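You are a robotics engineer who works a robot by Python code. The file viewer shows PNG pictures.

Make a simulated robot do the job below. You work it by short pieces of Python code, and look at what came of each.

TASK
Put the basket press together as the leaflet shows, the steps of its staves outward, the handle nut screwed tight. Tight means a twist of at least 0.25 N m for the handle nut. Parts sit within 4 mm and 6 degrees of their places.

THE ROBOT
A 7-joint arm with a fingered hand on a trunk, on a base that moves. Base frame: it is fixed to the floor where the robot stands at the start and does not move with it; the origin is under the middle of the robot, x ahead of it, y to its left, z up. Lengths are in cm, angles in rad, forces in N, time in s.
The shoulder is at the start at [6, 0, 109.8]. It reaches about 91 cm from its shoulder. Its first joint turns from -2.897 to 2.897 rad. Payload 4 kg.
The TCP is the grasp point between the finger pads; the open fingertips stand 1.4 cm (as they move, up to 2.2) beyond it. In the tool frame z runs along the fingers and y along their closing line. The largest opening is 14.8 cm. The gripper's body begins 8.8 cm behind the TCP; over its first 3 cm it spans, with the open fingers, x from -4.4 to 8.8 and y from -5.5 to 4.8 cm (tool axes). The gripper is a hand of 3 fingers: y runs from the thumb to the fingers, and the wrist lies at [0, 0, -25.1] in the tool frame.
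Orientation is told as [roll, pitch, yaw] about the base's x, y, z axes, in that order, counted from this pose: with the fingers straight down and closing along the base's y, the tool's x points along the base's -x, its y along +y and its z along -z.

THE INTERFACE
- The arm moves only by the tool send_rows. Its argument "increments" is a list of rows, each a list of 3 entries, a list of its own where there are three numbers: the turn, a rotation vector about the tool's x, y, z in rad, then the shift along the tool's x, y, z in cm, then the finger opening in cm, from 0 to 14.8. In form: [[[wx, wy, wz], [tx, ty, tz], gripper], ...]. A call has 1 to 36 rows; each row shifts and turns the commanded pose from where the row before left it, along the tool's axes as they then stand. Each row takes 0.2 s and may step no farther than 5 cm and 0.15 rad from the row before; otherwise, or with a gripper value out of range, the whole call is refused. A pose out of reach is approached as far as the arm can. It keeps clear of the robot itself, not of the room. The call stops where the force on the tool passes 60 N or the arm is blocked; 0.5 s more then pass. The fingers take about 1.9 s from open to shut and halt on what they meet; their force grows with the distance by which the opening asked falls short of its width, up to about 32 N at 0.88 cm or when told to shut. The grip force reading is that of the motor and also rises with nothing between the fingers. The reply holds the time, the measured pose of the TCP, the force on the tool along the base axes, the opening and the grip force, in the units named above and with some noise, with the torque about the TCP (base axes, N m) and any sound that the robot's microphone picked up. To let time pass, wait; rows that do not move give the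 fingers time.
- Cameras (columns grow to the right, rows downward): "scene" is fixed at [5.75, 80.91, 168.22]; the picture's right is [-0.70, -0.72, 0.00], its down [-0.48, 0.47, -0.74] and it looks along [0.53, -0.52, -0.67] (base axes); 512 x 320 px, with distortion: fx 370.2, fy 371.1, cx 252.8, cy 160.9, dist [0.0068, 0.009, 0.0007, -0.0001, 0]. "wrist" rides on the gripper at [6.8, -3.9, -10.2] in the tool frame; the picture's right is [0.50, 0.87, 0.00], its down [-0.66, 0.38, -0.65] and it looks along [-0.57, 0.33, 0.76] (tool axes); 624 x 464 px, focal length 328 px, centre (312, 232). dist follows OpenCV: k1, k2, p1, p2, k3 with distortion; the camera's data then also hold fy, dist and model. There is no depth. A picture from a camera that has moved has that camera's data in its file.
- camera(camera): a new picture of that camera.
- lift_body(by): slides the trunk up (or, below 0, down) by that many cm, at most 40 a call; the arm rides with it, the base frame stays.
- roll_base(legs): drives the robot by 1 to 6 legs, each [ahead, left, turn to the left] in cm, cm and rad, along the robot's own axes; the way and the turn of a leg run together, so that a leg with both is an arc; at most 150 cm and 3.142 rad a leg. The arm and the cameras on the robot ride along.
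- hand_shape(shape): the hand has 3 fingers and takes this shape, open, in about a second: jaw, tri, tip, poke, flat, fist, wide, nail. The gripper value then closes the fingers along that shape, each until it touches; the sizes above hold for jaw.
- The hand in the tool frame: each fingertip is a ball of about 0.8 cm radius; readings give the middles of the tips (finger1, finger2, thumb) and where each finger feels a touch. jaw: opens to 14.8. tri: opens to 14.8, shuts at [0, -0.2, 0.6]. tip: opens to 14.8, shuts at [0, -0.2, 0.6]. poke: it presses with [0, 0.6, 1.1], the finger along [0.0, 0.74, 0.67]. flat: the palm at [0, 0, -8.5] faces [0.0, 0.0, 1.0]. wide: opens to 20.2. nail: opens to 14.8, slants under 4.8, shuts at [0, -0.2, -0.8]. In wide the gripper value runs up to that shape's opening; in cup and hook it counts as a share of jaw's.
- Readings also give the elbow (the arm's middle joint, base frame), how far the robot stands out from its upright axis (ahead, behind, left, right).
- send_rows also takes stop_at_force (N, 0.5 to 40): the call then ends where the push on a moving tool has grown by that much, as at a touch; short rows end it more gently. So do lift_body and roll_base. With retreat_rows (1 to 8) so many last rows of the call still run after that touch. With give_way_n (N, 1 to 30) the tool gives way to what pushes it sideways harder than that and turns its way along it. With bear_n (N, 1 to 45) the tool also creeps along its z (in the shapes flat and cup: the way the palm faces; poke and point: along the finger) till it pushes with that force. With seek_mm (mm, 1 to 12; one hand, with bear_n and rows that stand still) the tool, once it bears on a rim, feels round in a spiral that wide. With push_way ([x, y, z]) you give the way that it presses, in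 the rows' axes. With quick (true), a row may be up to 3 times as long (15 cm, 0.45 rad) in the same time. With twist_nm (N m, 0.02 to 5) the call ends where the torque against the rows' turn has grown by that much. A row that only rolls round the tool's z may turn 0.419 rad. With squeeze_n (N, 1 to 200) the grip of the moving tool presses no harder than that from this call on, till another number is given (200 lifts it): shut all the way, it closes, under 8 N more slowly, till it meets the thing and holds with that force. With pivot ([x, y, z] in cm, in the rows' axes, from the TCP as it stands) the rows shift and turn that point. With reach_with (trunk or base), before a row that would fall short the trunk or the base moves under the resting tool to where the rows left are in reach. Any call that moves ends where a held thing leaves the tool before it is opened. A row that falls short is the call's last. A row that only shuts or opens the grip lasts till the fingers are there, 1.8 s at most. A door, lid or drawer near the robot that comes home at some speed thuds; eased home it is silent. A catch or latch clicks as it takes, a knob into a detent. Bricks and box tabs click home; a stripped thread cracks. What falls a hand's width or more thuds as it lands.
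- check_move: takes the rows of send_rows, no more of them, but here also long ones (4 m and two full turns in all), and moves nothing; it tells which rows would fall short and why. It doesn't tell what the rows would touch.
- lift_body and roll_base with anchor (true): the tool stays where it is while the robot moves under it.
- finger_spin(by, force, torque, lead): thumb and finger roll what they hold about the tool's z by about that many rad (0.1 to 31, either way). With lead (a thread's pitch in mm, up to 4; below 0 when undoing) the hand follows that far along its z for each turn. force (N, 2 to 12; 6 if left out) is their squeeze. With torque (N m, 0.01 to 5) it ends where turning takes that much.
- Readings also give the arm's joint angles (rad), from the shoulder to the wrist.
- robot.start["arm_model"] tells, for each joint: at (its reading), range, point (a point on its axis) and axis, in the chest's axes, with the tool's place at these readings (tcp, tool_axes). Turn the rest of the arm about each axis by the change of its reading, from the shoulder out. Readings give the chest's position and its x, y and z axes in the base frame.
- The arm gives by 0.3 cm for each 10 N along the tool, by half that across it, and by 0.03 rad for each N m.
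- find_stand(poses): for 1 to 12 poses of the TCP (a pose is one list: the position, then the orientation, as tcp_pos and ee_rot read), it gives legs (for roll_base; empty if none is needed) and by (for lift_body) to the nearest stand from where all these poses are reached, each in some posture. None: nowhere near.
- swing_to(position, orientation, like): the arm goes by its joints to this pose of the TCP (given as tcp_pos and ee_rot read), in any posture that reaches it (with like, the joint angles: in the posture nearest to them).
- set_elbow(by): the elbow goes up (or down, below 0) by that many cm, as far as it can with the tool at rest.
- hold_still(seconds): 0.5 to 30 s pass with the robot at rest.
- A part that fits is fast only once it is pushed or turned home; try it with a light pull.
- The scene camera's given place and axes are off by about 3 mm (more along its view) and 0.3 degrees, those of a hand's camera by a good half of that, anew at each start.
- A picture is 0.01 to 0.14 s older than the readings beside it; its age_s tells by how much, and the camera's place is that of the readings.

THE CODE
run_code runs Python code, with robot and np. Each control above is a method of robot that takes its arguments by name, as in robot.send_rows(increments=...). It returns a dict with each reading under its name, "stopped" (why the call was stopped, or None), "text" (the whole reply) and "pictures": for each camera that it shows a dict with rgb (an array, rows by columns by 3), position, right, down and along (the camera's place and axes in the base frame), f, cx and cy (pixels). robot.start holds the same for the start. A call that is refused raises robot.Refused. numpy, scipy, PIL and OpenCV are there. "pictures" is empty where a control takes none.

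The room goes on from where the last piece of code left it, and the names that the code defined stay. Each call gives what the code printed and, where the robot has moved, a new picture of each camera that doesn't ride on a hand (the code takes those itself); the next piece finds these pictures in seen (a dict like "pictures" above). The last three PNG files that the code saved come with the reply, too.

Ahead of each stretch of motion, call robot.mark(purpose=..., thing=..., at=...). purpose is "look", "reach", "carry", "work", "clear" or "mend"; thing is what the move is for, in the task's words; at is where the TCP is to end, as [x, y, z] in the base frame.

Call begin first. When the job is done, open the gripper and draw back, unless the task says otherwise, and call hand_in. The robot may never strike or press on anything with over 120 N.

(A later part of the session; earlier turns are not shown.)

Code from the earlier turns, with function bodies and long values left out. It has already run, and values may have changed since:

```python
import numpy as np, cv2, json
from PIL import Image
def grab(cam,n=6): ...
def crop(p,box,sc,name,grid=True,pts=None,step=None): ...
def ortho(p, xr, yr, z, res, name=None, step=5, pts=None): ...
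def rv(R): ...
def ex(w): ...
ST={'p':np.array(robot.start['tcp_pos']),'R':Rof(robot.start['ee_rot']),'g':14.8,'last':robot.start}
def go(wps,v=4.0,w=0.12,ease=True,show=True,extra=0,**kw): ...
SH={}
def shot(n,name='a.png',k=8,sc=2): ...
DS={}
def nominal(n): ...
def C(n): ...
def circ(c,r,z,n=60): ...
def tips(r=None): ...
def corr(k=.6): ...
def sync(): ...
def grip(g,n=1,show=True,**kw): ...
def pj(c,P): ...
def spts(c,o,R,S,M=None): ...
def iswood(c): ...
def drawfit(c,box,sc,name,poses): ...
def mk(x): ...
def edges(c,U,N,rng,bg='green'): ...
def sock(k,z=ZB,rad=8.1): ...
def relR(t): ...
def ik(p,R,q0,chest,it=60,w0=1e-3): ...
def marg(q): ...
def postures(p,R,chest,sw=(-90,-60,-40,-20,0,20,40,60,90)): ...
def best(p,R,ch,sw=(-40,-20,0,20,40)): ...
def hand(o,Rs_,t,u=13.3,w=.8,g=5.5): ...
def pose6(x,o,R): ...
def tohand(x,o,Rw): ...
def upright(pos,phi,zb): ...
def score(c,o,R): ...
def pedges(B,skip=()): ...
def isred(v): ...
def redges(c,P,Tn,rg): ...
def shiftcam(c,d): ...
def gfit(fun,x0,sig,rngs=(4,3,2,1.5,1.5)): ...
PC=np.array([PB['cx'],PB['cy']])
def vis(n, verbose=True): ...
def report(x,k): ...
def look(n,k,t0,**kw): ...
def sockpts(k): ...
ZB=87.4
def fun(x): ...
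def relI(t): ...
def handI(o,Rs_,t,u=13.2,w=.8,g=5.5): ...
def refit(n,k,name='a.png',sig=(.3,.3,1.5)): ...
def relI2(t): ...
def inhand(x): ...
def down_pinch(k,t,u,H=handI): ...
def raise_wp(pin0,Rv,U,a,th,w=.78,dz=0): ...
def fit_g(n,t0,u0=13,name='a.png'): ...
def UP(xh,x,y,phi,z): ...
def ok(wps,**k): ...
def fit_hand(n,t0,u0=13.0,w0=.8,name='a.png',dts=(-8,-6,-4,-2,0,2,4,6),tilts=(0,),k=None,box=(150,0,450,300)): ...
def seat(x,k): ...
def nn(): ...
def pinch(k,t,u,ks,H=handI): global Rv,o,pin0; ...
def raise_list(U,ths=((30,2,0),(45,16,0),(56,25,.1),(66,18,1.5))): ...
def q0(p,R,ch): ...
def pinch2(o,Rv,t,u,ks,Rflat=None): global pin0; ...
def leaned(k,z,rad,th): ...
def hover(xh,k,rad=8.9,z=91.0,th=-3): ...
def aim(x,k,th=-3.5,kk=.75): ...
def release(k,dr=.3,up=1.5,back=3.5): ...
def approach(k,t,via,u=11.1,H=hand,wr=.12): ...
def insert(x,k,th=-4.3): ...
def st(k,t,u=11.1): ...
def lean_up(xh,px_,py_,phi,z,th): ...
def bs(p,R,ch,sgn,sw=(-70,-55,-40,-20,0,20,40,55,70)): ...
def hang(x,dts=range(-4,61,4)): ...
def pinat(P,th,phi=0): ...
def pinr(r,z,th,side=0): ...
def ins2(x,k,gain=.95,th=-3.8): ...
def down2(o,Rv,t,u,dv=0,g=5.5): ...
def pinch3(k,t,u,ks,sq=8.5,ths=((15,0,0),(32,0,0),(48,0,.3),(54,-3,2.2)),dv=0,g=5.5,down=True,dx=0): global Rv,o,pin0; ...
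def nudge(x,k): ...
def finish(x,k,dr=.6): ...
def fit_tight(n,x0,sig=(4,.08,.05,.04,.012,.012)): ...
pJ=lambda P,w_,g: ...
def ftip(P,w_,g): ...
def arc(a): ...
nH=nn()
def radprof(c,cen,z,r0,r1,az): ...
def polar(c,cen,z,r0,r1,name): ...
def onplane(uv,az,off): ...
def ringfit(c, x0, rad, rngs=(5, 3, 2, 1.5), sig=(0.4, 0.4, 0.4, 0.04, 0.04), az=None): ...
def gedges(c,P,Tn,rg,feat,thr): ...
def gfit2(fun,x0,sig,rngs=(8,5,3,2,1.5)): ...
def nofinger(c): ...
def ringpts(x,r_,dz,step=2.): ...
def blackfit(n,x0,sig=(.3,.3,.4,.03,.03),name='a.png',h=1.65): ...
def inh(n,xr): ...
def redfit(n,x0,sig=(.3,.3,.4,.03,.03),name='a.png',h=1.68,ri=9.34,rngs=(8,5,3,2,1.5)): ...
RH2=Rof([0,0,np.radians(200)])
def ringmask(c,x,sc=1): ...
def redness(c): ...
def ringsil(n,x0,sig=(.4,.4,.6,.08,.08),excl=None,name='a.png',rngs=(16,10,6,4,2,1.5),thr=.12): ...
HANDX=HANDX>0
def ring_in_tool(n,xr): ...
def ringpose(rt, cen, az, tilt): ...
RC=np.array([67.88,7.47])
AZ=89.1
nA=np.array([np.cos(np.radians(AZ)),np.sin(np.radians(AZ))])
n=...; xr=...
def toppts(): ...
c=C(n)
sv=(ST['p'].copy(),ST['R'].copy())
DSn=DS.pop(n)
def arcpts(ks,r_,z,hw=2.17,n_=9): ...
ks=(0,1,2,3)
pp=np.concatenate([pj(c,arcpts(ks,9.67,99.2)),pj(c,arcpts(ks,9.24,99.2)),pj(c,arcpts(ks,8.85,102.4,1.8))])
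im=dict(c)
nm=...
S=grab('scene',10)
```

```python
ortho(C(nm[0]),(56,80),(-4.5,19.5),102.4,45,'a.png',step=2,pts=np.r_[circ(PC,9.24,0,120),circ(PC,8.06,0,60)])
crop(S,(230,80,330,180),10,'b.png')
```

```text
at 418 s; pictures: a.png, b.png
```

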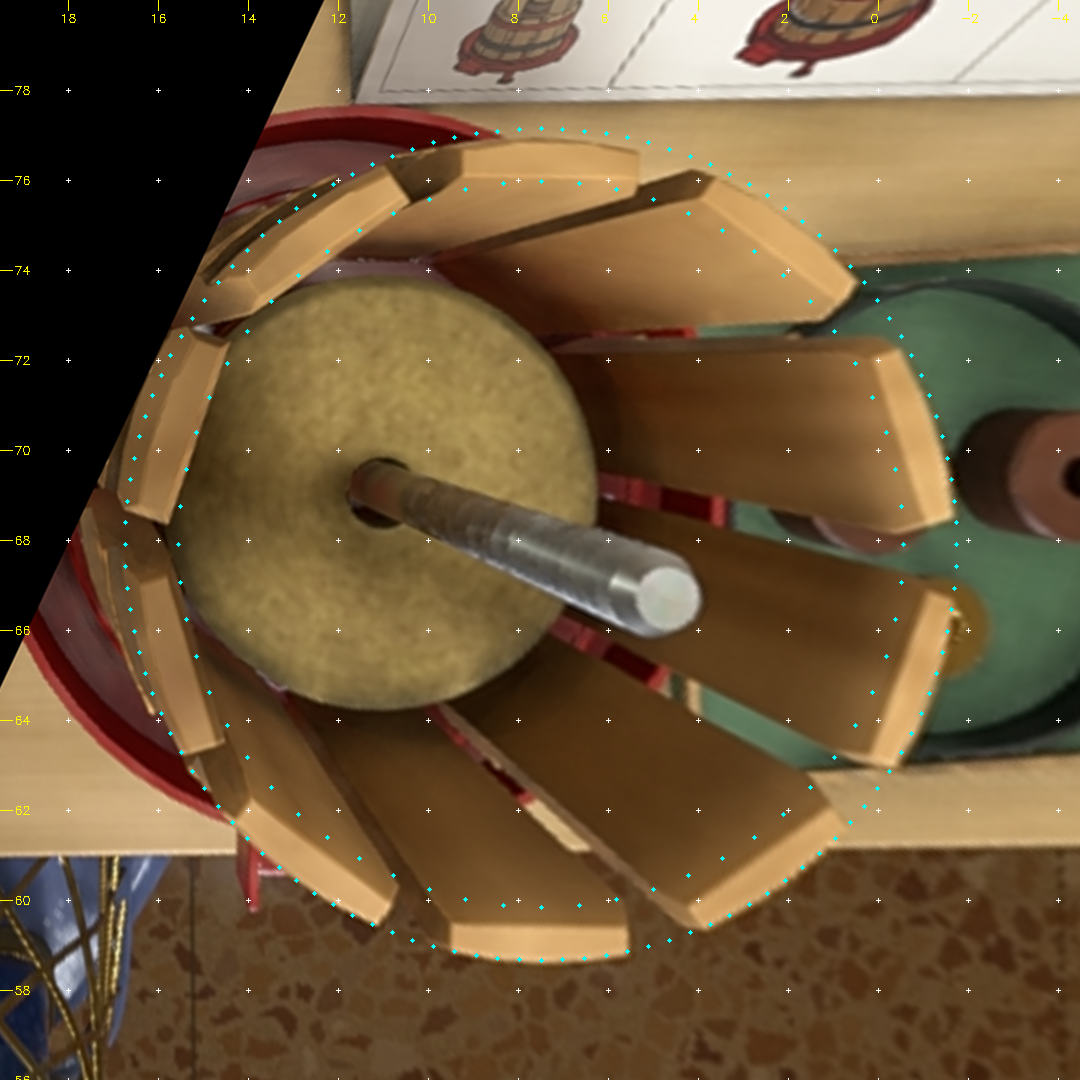

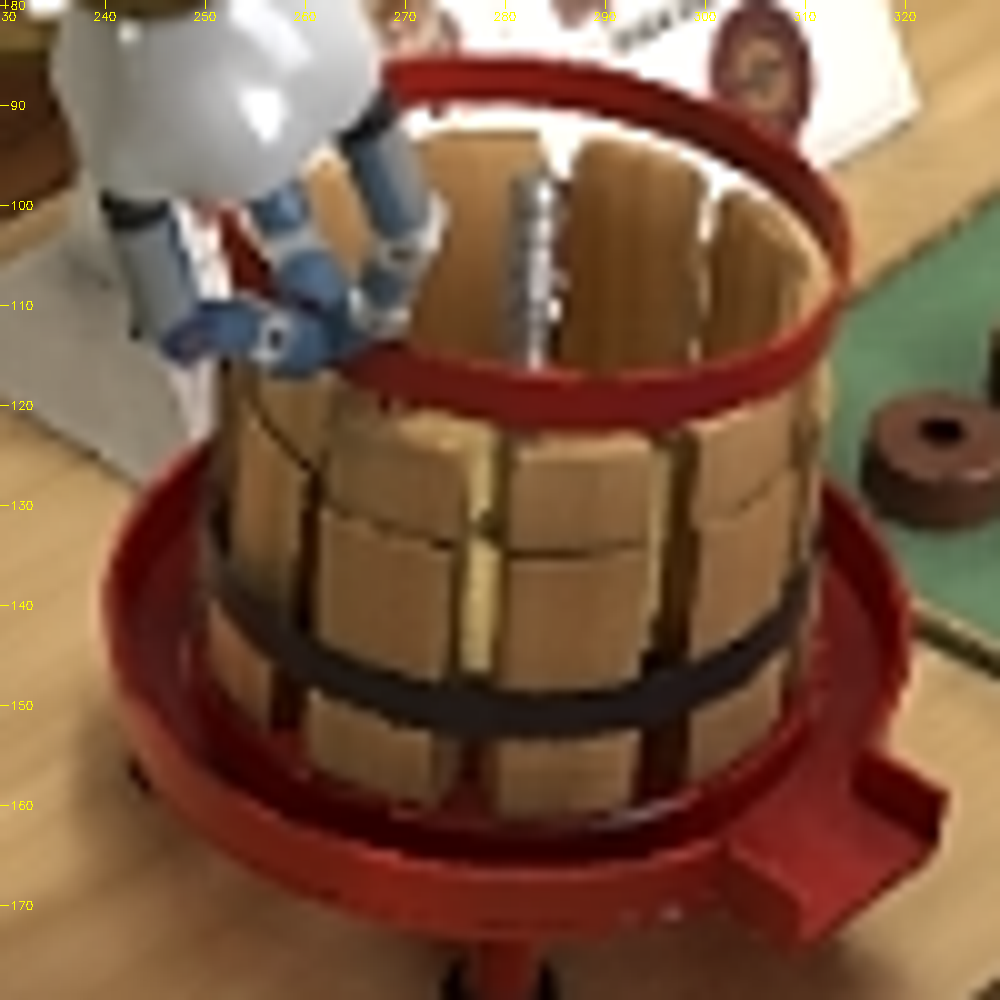

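```python
DS[n]=DSn;xr2=ringsil(n,xr+np.r_[DSn[:3],0,0],excl=HANDX,sig=(.2,.2,.3,.04,.04),rngs=(3,2,1.5),name=None)
rt=ring_in_tool(n,xr2);p,R=nominal(n);ST['p'],ST['R']=p+DSn[:3],ex(DSn[3:])@R
def rb(off,zb,tilt,side=0):
    nz=np.r_[-nA*np.sin(np.radians(tilt)),np.cos(np.radians(tilt))]
    return ringpose(rt,np.r_[RC+off*nA+side*np.array([nA[1],-nA[0]]),zb]+1.68*nz,AZ,tilt)
robot.mark(purpose='carry',thing='red hoop',at=list(rb(.1,101.4,3.5)[0].round(1)))
r=go([rb(-.4,103.1,5),rb(-.4,102.65,5),rb(.22,102.55,5),rb(.2,101.9,5),rb(.15,101.45,4)],v=.4,w=.03,stop_at_force=2.5)
n=nn();shot(n,None,k=4);p,R=nominal(n);nz=R@rt[1];print('expected',(p+R@rt[0]).round(2),-nz[1].round(3),nz[0].round(3))
xr=ringsil(n,np.r_[p+R@rt[0],-nz[1],nz[0]],excl=HANDX,sig=(.2,.2,.3,.04,.04),rngs=(10,6,4,3,2,1.5))
S=grab('scene',8);crop(S,(230,80,330,180),10,'b.png')
```

```text
[ 67.911   7.174 104.975   0.088  -0.022] [0.021 0.05  0.031 0.002 0.002] 173 0.21
time_s: 420.4 | tcp_pos: [67.93, 16.9, 103.58] | ee_rot: [0.373, -0.042, 3.106] | contact_force: [-0.3, 0.7, -0.3] | ft_torque: [0.16, -0.02, -0.01] | gripper_width: 0.37 | grip_force: 17.2 | fingertips: [[0.46, 0.48, 0.44], [-0.39, 0.39, 0.51], [-0.04, -0.63, 0.3]] | touch: [-, -, [-0.01, -0.15, 0.59]] | joint angles: [-1.117, 0.604, -0.866, 1.593, 0.115, 1.304, 1.868] | joints allow a turn about the tool's z of: [1.92, -5.411] | chest position: [21.02, 2.06, 110.0]
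expected [ 67.91   7.24 103.29] 0.07 -0.007
[ 67.925   7.297 103.269   0.077  -0.008] [0.035 0.057 0.036 0.003 0.003] 111 0.25
at 420 s; pictures: scene, a.png, b.png
```

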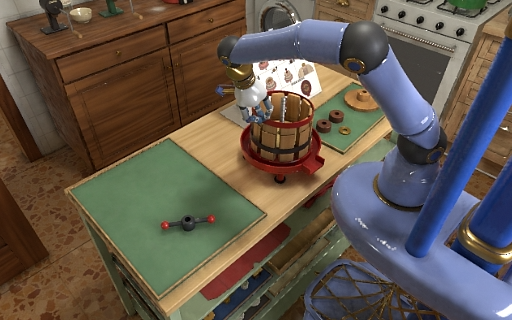

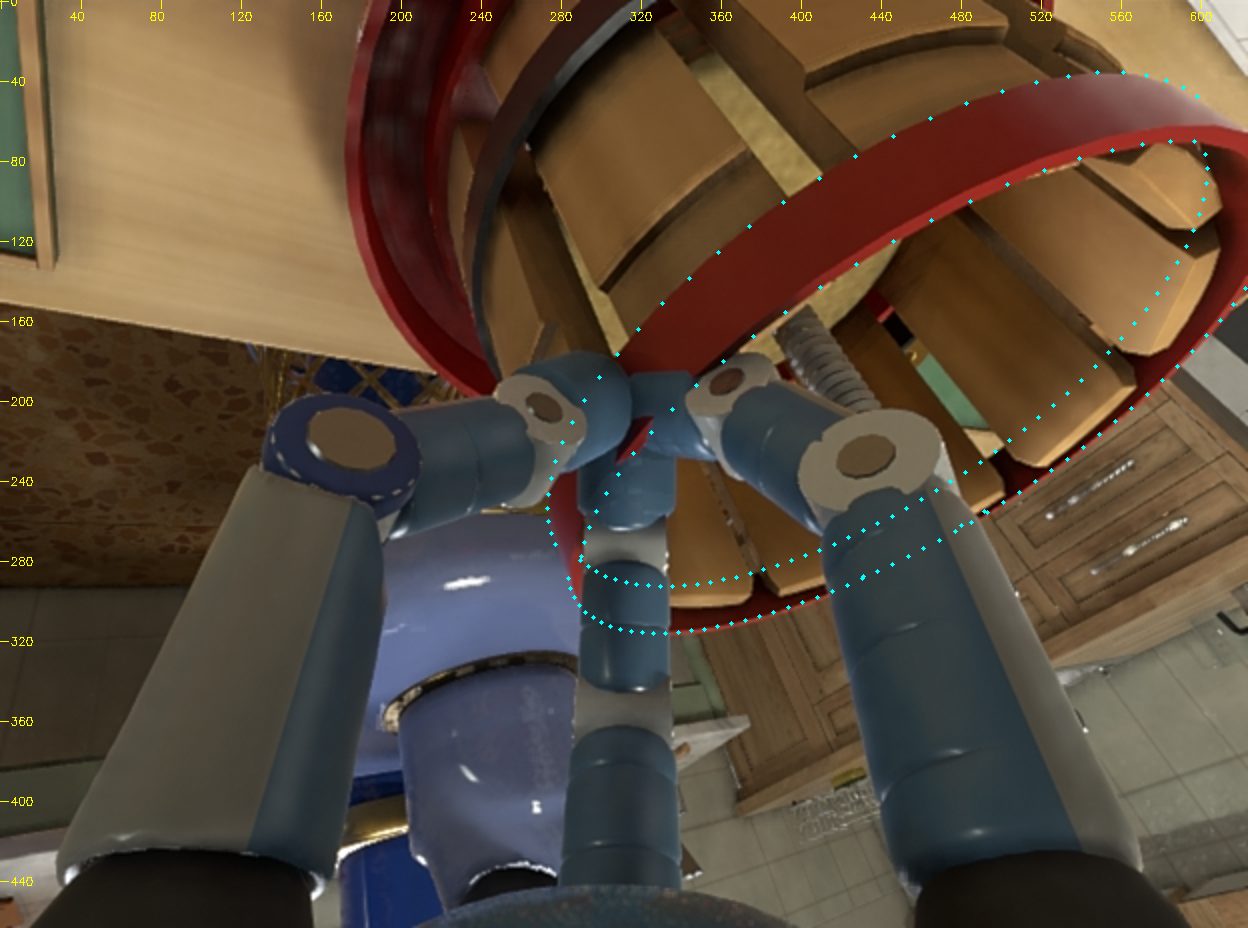

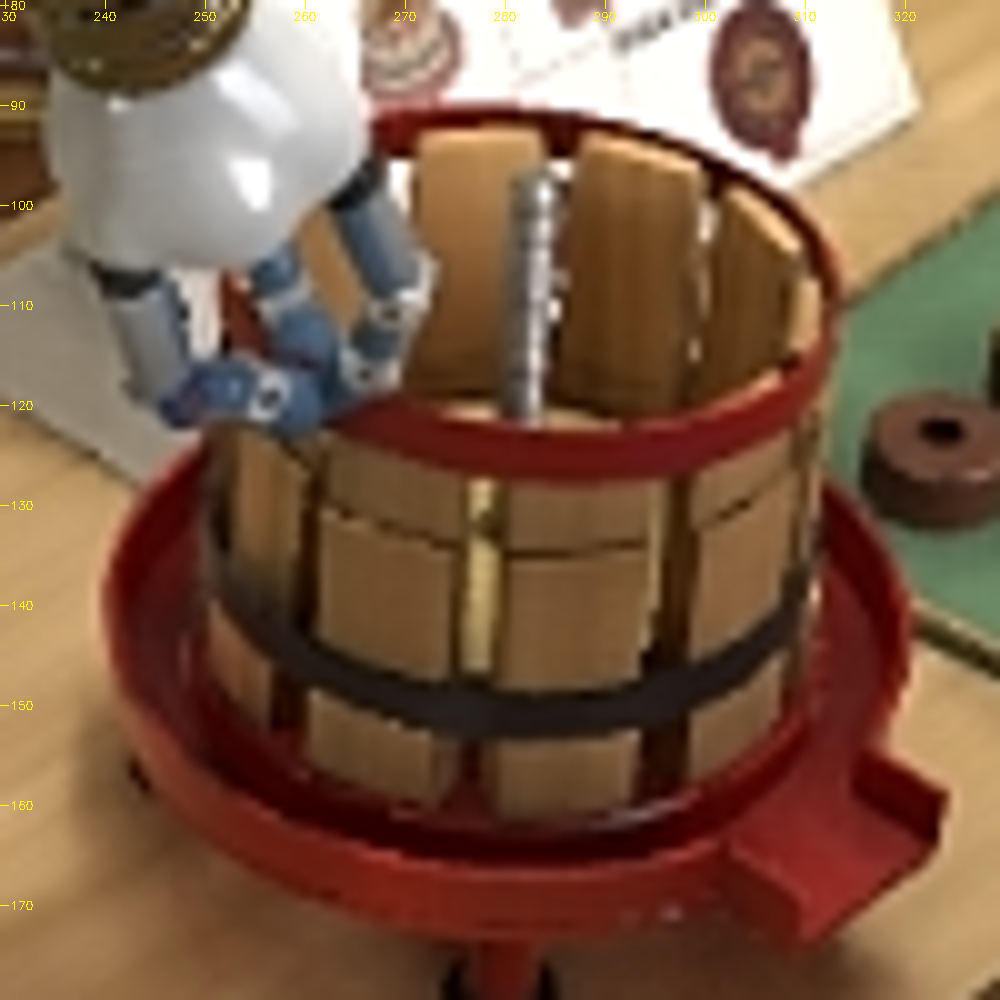

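```python
p=ST['p'].copy()
r=go([(p+[0,.15,-.1],None,None),(p+[0,.15,-.5],None,None)],v=.25,stop_at_force=2.5,ease=False)
robot.mark(purpose='clear',thing='red hoop',at=list((ST['p']+[0,0,2]).round(1)))
p=ST['p'].copy()
r=go([(p+[0,0,.15],None,1.8)],extra=2,show=False);print(r['text'][:500])
r=go([(p+[0,0,1.5],None,None)],v=1,ease=False)
n=nn();shot(n,'a.png',k=4);S=grab('scene',8);crop(S,(230,80,330,180),10,'b.png')
```

```text
time_s: 421.6 | tcp_pos: [67.95, 16.98, 103.6] | ee_rot: [0.376, -0.041, 3.106] | contact_force: [1.1, 0.0, 0.0] | ft_torque: [0.1, -0.01, -0.02] | gripper_width: 0.21 | grip_force: 5.1 | fingertips: [[0.7, 0.61, 0.61], [-0.56, 0.5, 0.64], [-0.01, -0.79, 0.49]] | touch: [-, -, [-0.03, -0.26, 0.76]] | joint angles: [-1.119, 0.606, -0.866, 1.59, 0.115, 1.307, 1.871] | joints allow a turn about the tool's z of: [1.92, -5.411] | chest position: [21.02, 2.06, 109.99] | stopped in row 3: the force on the tool changed by as much as was asked; the commanded pose now lies on the row's line, as far along as the tool got
STOPPED stopped in row 3: the force on the tool changed by as much as was asked; the commanded pose now lies on the row's line, as far along as the tool got
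time_s: 422.6
tcp_pos: [68.02, 17.02, 103.78]
ee_rot: [0.377, -0.042, 3.108]
contact_force: [1.0, 0.1, 0.1]
mean force: [0.85, -0.01, 0.26]
ft_torque: [0.02, -0.01, -0.01]
gripper_width: 1.94
grip_force: 0.0
shape: wide
fingertips: [[1.5, 0.76, 0.66], [-1.44, 0.91, 0.51], [0.06, -1.71, 0.63]]
touch: [-, [-1.65, 0.44, 1.39], -]
joint angles: [-1.122, 0.606, -0.867, 1.585, 0.113, 1.312, 1.873]
elbow: [38.97, 19.77, 136.63]
joints allow a turn about the tool's z of: [1.92, -5.411]
trunk travel left
time_s: 423.5 | tcp_pos: [67.8, 16.92, 104.96] | ee_rot: [0.377, -0.04, 3.106] | contact_force: [-0.3, 0.8, 0.3] | ft_torque: [-0.01, 0.0, -0.01] | gripper_width: 1.96 | grip_force: 0.0 | fingertips: [[1.5, 0.76, 0.66], [-1.59, 0.83, 0.68], [0.06, -1.71, 0.63]] | joint angles: [-1.127, 0.586, -0.874, 1.573, 0.101, 1.34, 1.873] | joints allow a turn about the tool's z of: [1.92, -5.236] | chest position: [21.01, 2.06, 109.99]
at 423 s; pictures: scene, a.png, b.png
```

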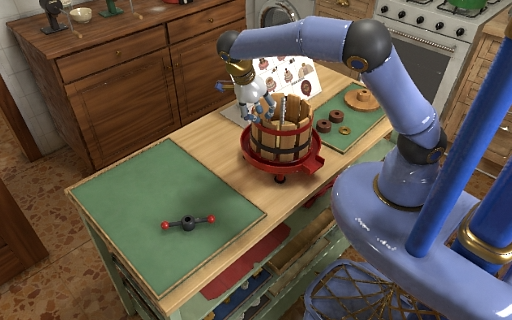

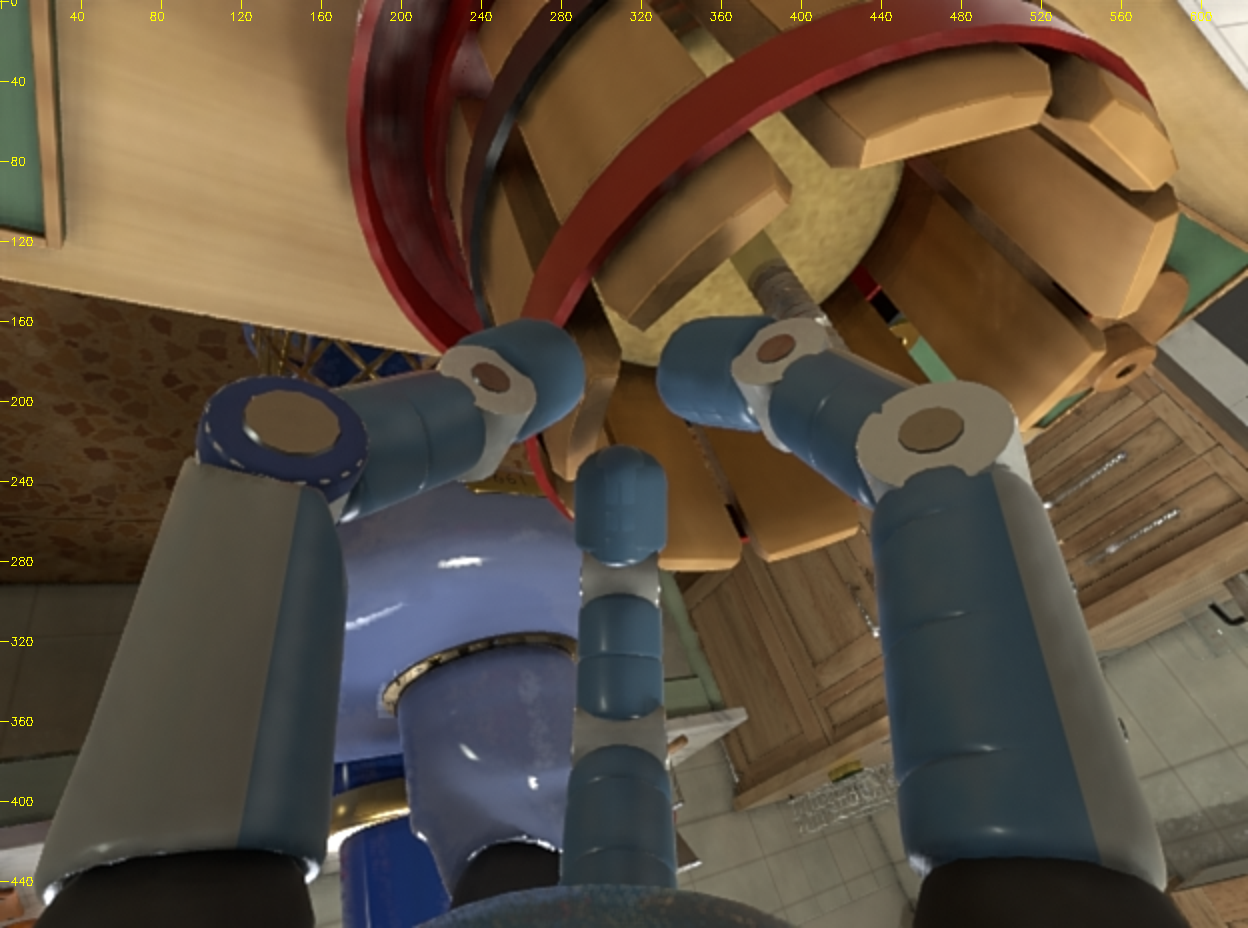

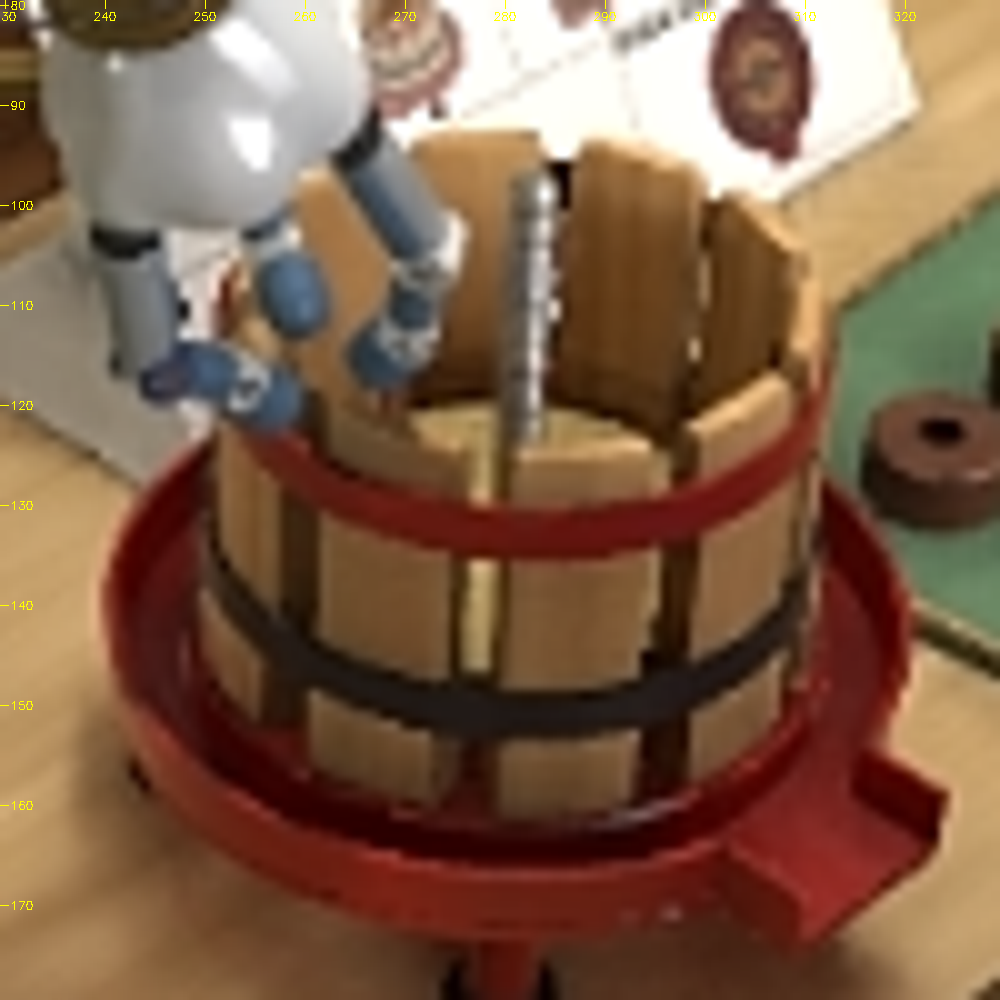

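```python
sv=(ST['p'].copy(),ST['R'].copy());vis(n);ST['p'],ST['R']=sv;c=C(n)
a=np.radians(np.arange(0,150,4));hp=lambda r_,z:np.c_[PC[0]+r_*np.cos(a),PC[1]+r_*np.sin(a),np.full(len(a),z)]
pp=np.r_[pj(c,toppts()),pj(c,hp(9.66,100.85)),pj(c,hp(9.66,99.2)),pj(c,hp(10.12,94.1)),pj(c,hp(10.12,92.45))]
im=dict(c);im['rgb']=np.clip((c['rgb']/255.)**.75*255,0,255).astype(np.uint8)
crop(im,(200,0,610,300),3.3,'a.png',pts=pp)
```

```text
cam shift [ 0.05  0.04 -0.03] [0.08 0.05 0.1 ] 37 0.32
at 423 s; pictures: a.png
```

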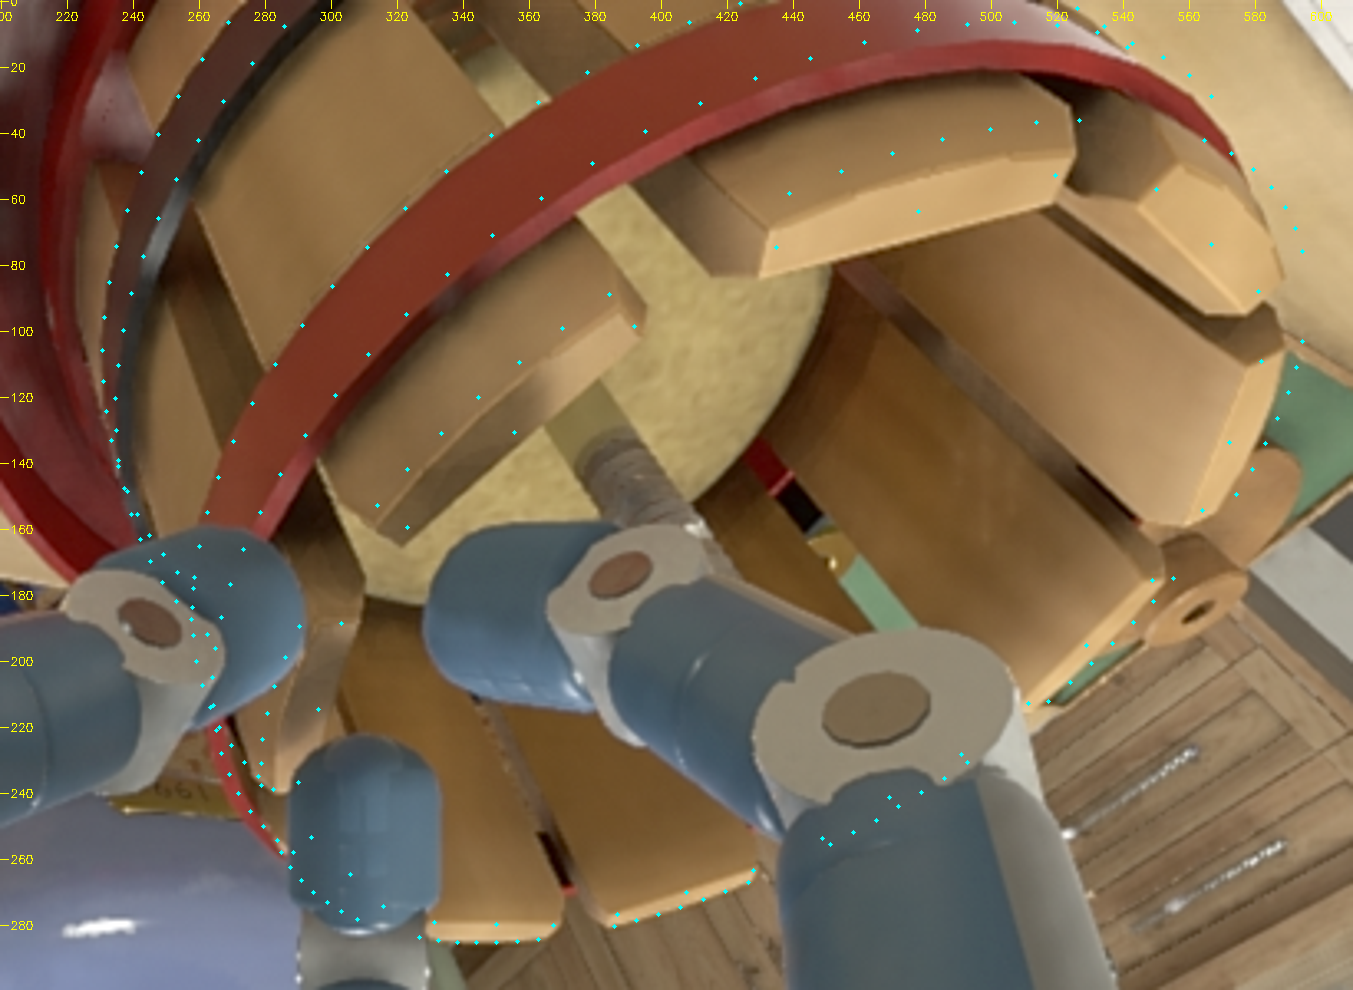

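```python
PL=np.array([66.85,-41.72]);robot.mark(purpose='reach',thing='wooden plate',at=[66.85,-41.72,87.7])
sync();R1=ST['R'];dR=rv(R1.T@RH2)
w=[(np.array([67.8,14.5,109.3]),R1@ex(dR*.35),3.5),(np.array([67.5,0,110.5]),R1@ex(dR*.8),5),(np.array([67,-30,102.]),RH2,7.2),(np.r_[PL,91.2],RH2,7.2)]
if ok(w):
    go(w,extra=1);corr();n=nn();shot(n,'a.png',k=6);ortho(C(n),(62,72),(-47,-37),87.83,100,'b.png',step=1)
```

```text
time_s: 427.7 | tcp_pos: [66.98, -41.72, 91.03] | ee_rot: [-0.004, -0.005, -2.79] | contact_force: [-0.1, -0.3, 0.6] | ft_torque: [0.0, -0.03, 0.0] | gripper_width: 7.12 | grip_force: 0.1 | fingertips: [[3.81, 2.23, 0.58], [-3.63, 2.13, 0.6], [-0.04, -4.42, 0.63]] | joint angles: [0.483, 1.018, -0.695, 1.134, 0.621, 1.196, 0.063] | joints allow a turn about the tool's z of: [3.142, -3.665] | chest position: [21.2, 1.93, 109.98]
at 428 s; pictures: scene, a.png, b.png
```

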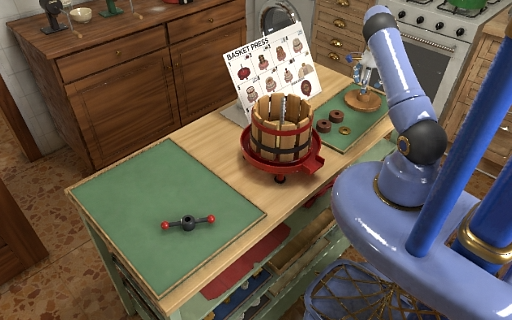

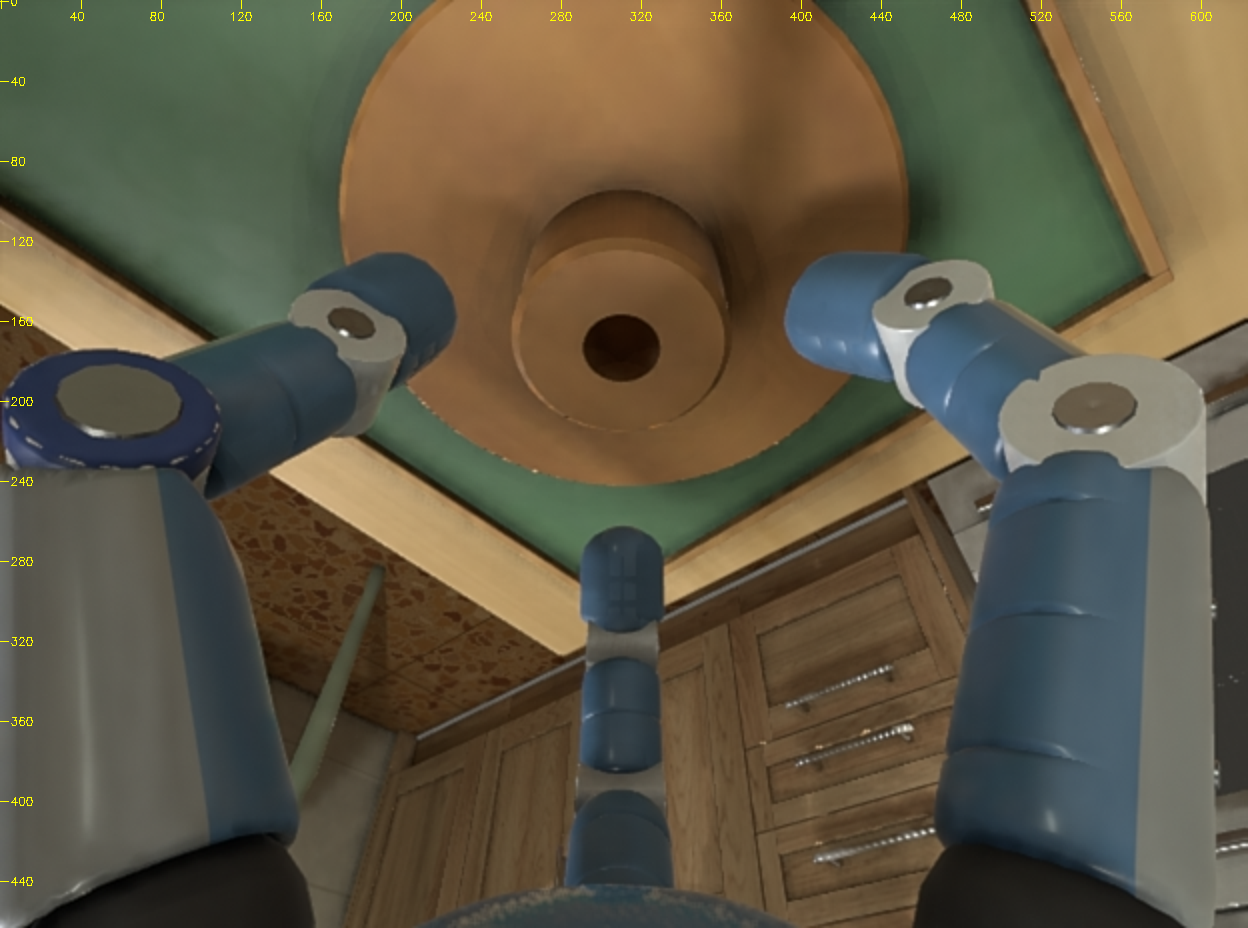

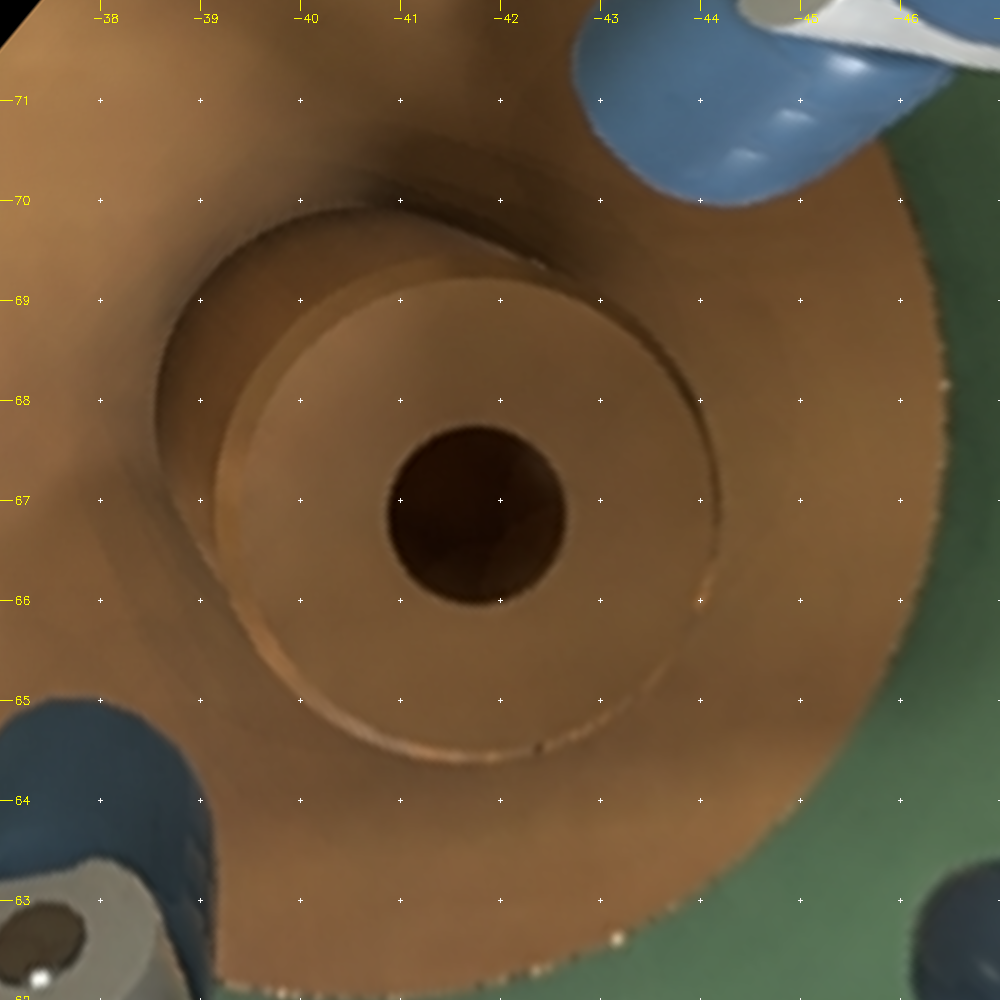

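```python
def holefit(c,P0,r=.9,dark=True,name=None,rngs=(10,6,3,2,1.5),sig=(.3,.3,.25)):
    L=np.log(c['rgb'].astype(float).mean(2)+8);L[nofinger(c)]=np.nan
    f=lambda x:[(c,*ringpts(np.r_[x,0,0],r,0,6),L,-.2 if dark else .2)]
    x,sd,k,m=gfit2(f,P0,sig,rngs);print('hole',x.round(2),sd.round(2),k,round(m,2))
    if name:
        u=pj(c,x[None])[0].astype(int);crop(c,(max(u[0]-110,0),max(u[1]-100,0),u[0]+110,u[1]+100),4,name,pts=pj(c,f(x)[0][1]))
    return x
hp_=holefit(C(n),[66.85,-41.77,87.83]);sync()
go([(np.r_[hp_[:2],87.66],RH2,6.6)],v=1.5)
r=grip(3.8,3,squeeze_n=20);print(tips())
if r['grip_force']>10 and all(t is not None for t in r['touch']):
    robot.mark(purpose='carry',thing='wooden plate',at=[67.96,7.5,98.1])
    p=ST['p'].copy();w=[(p+[0,0,4],None,None),(np.array([67.1,-32,103.]),None,None),(np.array([67.6,-12,113.]),None,None),(np.array([67.9,3,113.3]),None,None),(np.array([67.95,7.5,112.2]),None,None)]
    if ok(w,v=3.5):
        r=go(w,v=3.5,extra=2);n=nn();shot(n,'a.png',k=5);p,R=nominal(n);hp_=holefit(C(n),p+[0,0,.17],name='b.png');print(p.round(2))
```

```text
numpy/_core/fromnumeric.py:3860: RuntimeWarning: Mean of empty slice.
  return _methods._mean(a, axis=axis, dtype=dtype,
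numpy/_core/_methods.py:144: RuntimeWarning: invalid value encountered in scalar divide
  ret = ret.dtype.type(ret / rcount)
hole [ 66.85 -41.77  87.83] [0.3  0.3  0.25] [0] nan
time_s: 428.9 | tcp_pos: [66.88, -41.7, 87.73] | ee_rot: [0.003, -0.003, -2.789] | contact_force: [0.2, 0.0, 0.2] | ft_torque: [-0.01, 0.02, -0.02] | gripper_width: 6.53 | grip_force: 0.0 | fingertips: [[3.48, 2.06, 0.64], [-3.63, 2.02, 0.58], [-0.03, -4.07, 0.58]] | joint angles: [0.489, 1.056, -0.67, 1.164, 0.641, 1.122, 0.047] | joints allow a turn about the tool's z of: [3.142, -3.84] | chest position: [21.2, 1.92, 109.98]
time_s: 430.2 | tcp_pos: [66.94, -41.69, 87.49] | ee_rot: [0.003, -0.004, -2.789] | contact_force: [-0.2, 0.3, 0.1] | mean force: [-0.11, -0.02, 0.16] | ft_torque: [0.01, -0.03, 0.02] | gripper_width: 4.76 | grip_force: 19.5 | fingertips: [[2.56, 1.61, 0.44], [-2.58, 1.47, 0.51], [0.05, -3.09, 0.42]] | touch: [[2.11, 1.32, 0.53], [-2.29, 1.34, 0.58], [-0.07, -2.51, 0.54]] | joint angles: [0.489, 1.058, -0.67, 1.166, 0.641, 1.121, 0.047] | joints allow a turn about the tool's z of: [3.142, -3.84] | chest position: [21.21, 1.92, 109.97]
[[ 69.9  -42.32  87.04]
 [ 65.03 -43.96  86.99]
 [ 65.92 -38.77  87.06]]
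time_s: 434.5 | tcp_pos: [68.1, 7.51, 112.12] | ee_rot: [0.006, 0.003, -2.791] | contact_force: [-0.2, 0.6, -2.6] | mean force: [0.21, 0.61, -2.4] | ft_torque: [0.0, 0.02, 0.0] | gripper_width: 4.73 | grip_force: 20.1 | fingertips: [[2.6, 1.55, 0.49], [-2.58, 1.47, 0.51], [0.05, -3.09, 0.42]] | touch: [[2.16, 1.35, 0.46], [-2.24, 1.29, 0.5], [-0.01, -2.51, 0.45]] | joint angles: [-0.819, 0.216, -0.798, 1.689, 0.157, 1.299, 1.211] | joints allow a turn about the tool's z of: [2.618, -4.363] | chest position: [21.19, 1.94, 109.93]
hole [ 68.     7.49 112.32] [0.3  0.3  0.25] [0] nan
[ 68.     7.49 112.15]
at 435 s; pictures: scene, a.png, b.png
```

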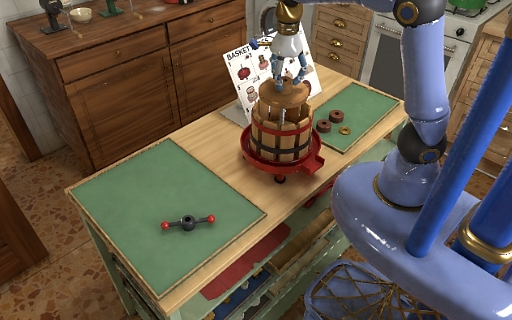

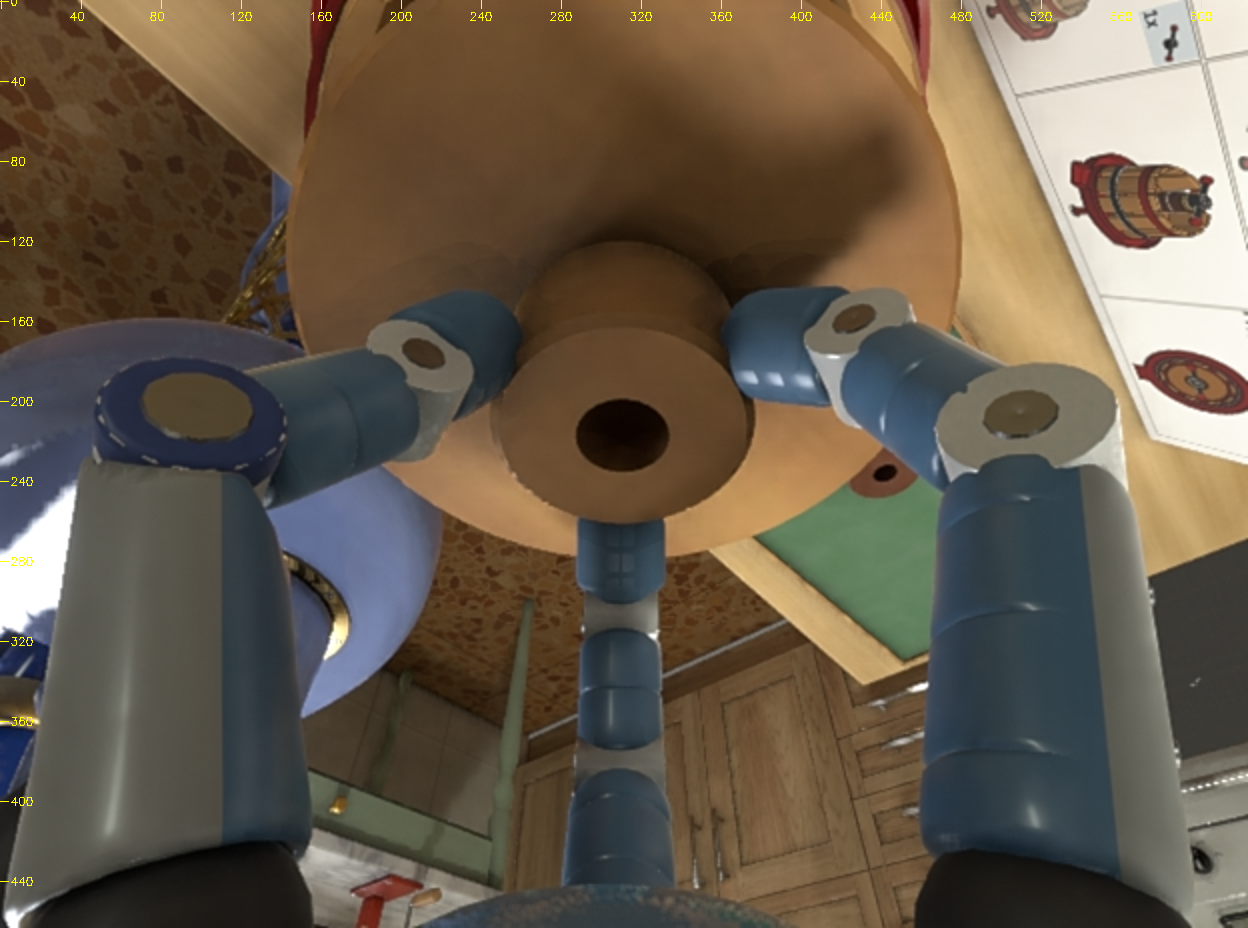

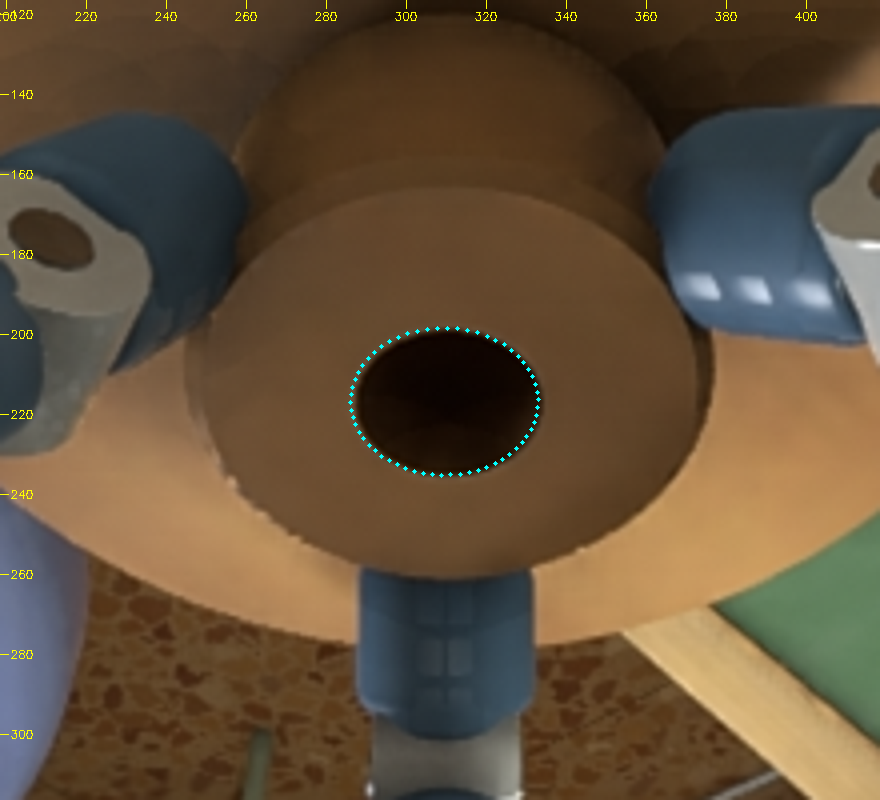

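```python
def holefit(c,P0,r=.9,dark=True,name=None,rngs=(10,6,3,2,1.5),sig=(.3,.3,.25)):
    L=np.log(c['rgb'].astype(float).mean(2)+8);L[nofinger(c)]=np.nan
    f=lambda x:[(c,*ringpts(np.r_[x,0,0],r,0,6),L,.2 if dark else -.2)]
    x,sd,k,m=gfit2(f,P0,sig,rngs);print('hole',x.round(2),sd.round(2),k,round(m,2))
    if name:
        u=pj(c,x[None])[0].astype(int);crop(c,(max(u[0]-110,0),max(u[1]-100,0),u[0]+110,u[1]+100),4,name,pts=pj(c,f(x)[0][1]))
    return x
hp_=holefit(C(n),p+[0,0,.17],sig=(.3,.3,.1));ST['p'],ST['R']=nominal(n);d=np.r_[np.array([67.94,7.5])-hp_[:2],0];p=ST['p'].copy()
r=go([(p+d+[0,0,-.6],RH2,None),(p+d+[0,0,-3.5],RH2,None)],v=.5,stop_at_force=4,ease=False)
if not r['stopped']:
    r=go([(np.r_[ST['p'][:2],98.25],None,None)],v=.5,stop_at_force=5,ease=False)
n=nn();shot(n,'a.png',k=4)
```

```text
hole [ 67.99   7.42 112.27] [0.04 0.05 0.08] [60] 0.23
time_s: 436.5 | tcp_pos: [67.98, 7.53, 108.78] | ee_rot: [-0.001, -0.005, -2.791] | contact_force: [-3.2, -2.4, -1.4] | ft_torque: [-0.06, 0.09, 0.0] | gripper_width: 4.74 | grip_force: 19.8 | fingertips: [[2.5, 1.51, 0.48], [-2.65, 1.51, 0.59], [0.05, -3.09, 0.42]] | touch: [[2.11, 1.33, 0.54], [-2.28, 1.19, 0.52], [0.03, -2.5, 0.51]] | joint angles: [-0.798, 0.253, -0.782, 1.759, 0.19, 1.211, 1.183] | joints allow a turn about the tool's z of: [2.618, -4.363] | chest position: [21.17, 1.93, 109.93]
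time_s: 441.2 | tcp_pos: [67.85, 7.52, 98.4] | ee_rot: [-0.003, -0.003, -2.793] | contact_force: [-2.3, -3.1, -2.1] | ft_torque: [-0.01, -0.01, 0.01] | gripper_width: 4.72 | grip_force: 19.8 | fingertips: [[2.61, 1.61, 0.57], [-2.65, 1.51, 0.59], [0.05, -3.09, 0.42]] | touch: [[2.17, 1.27, 0.51], [-2.23, 1.21, 0.6], [0.0, -2.56, 0.53]] | joint angles: [-0.721, 0.389, -0.707, 1.941, 0.318, 0.925, 1.077] | joints allow a turn about the tool's z of: [2.618, -4.538] | chest position: [21.18, 1.93, 109.93]
at 441 s; pictures: scene, a.png
```

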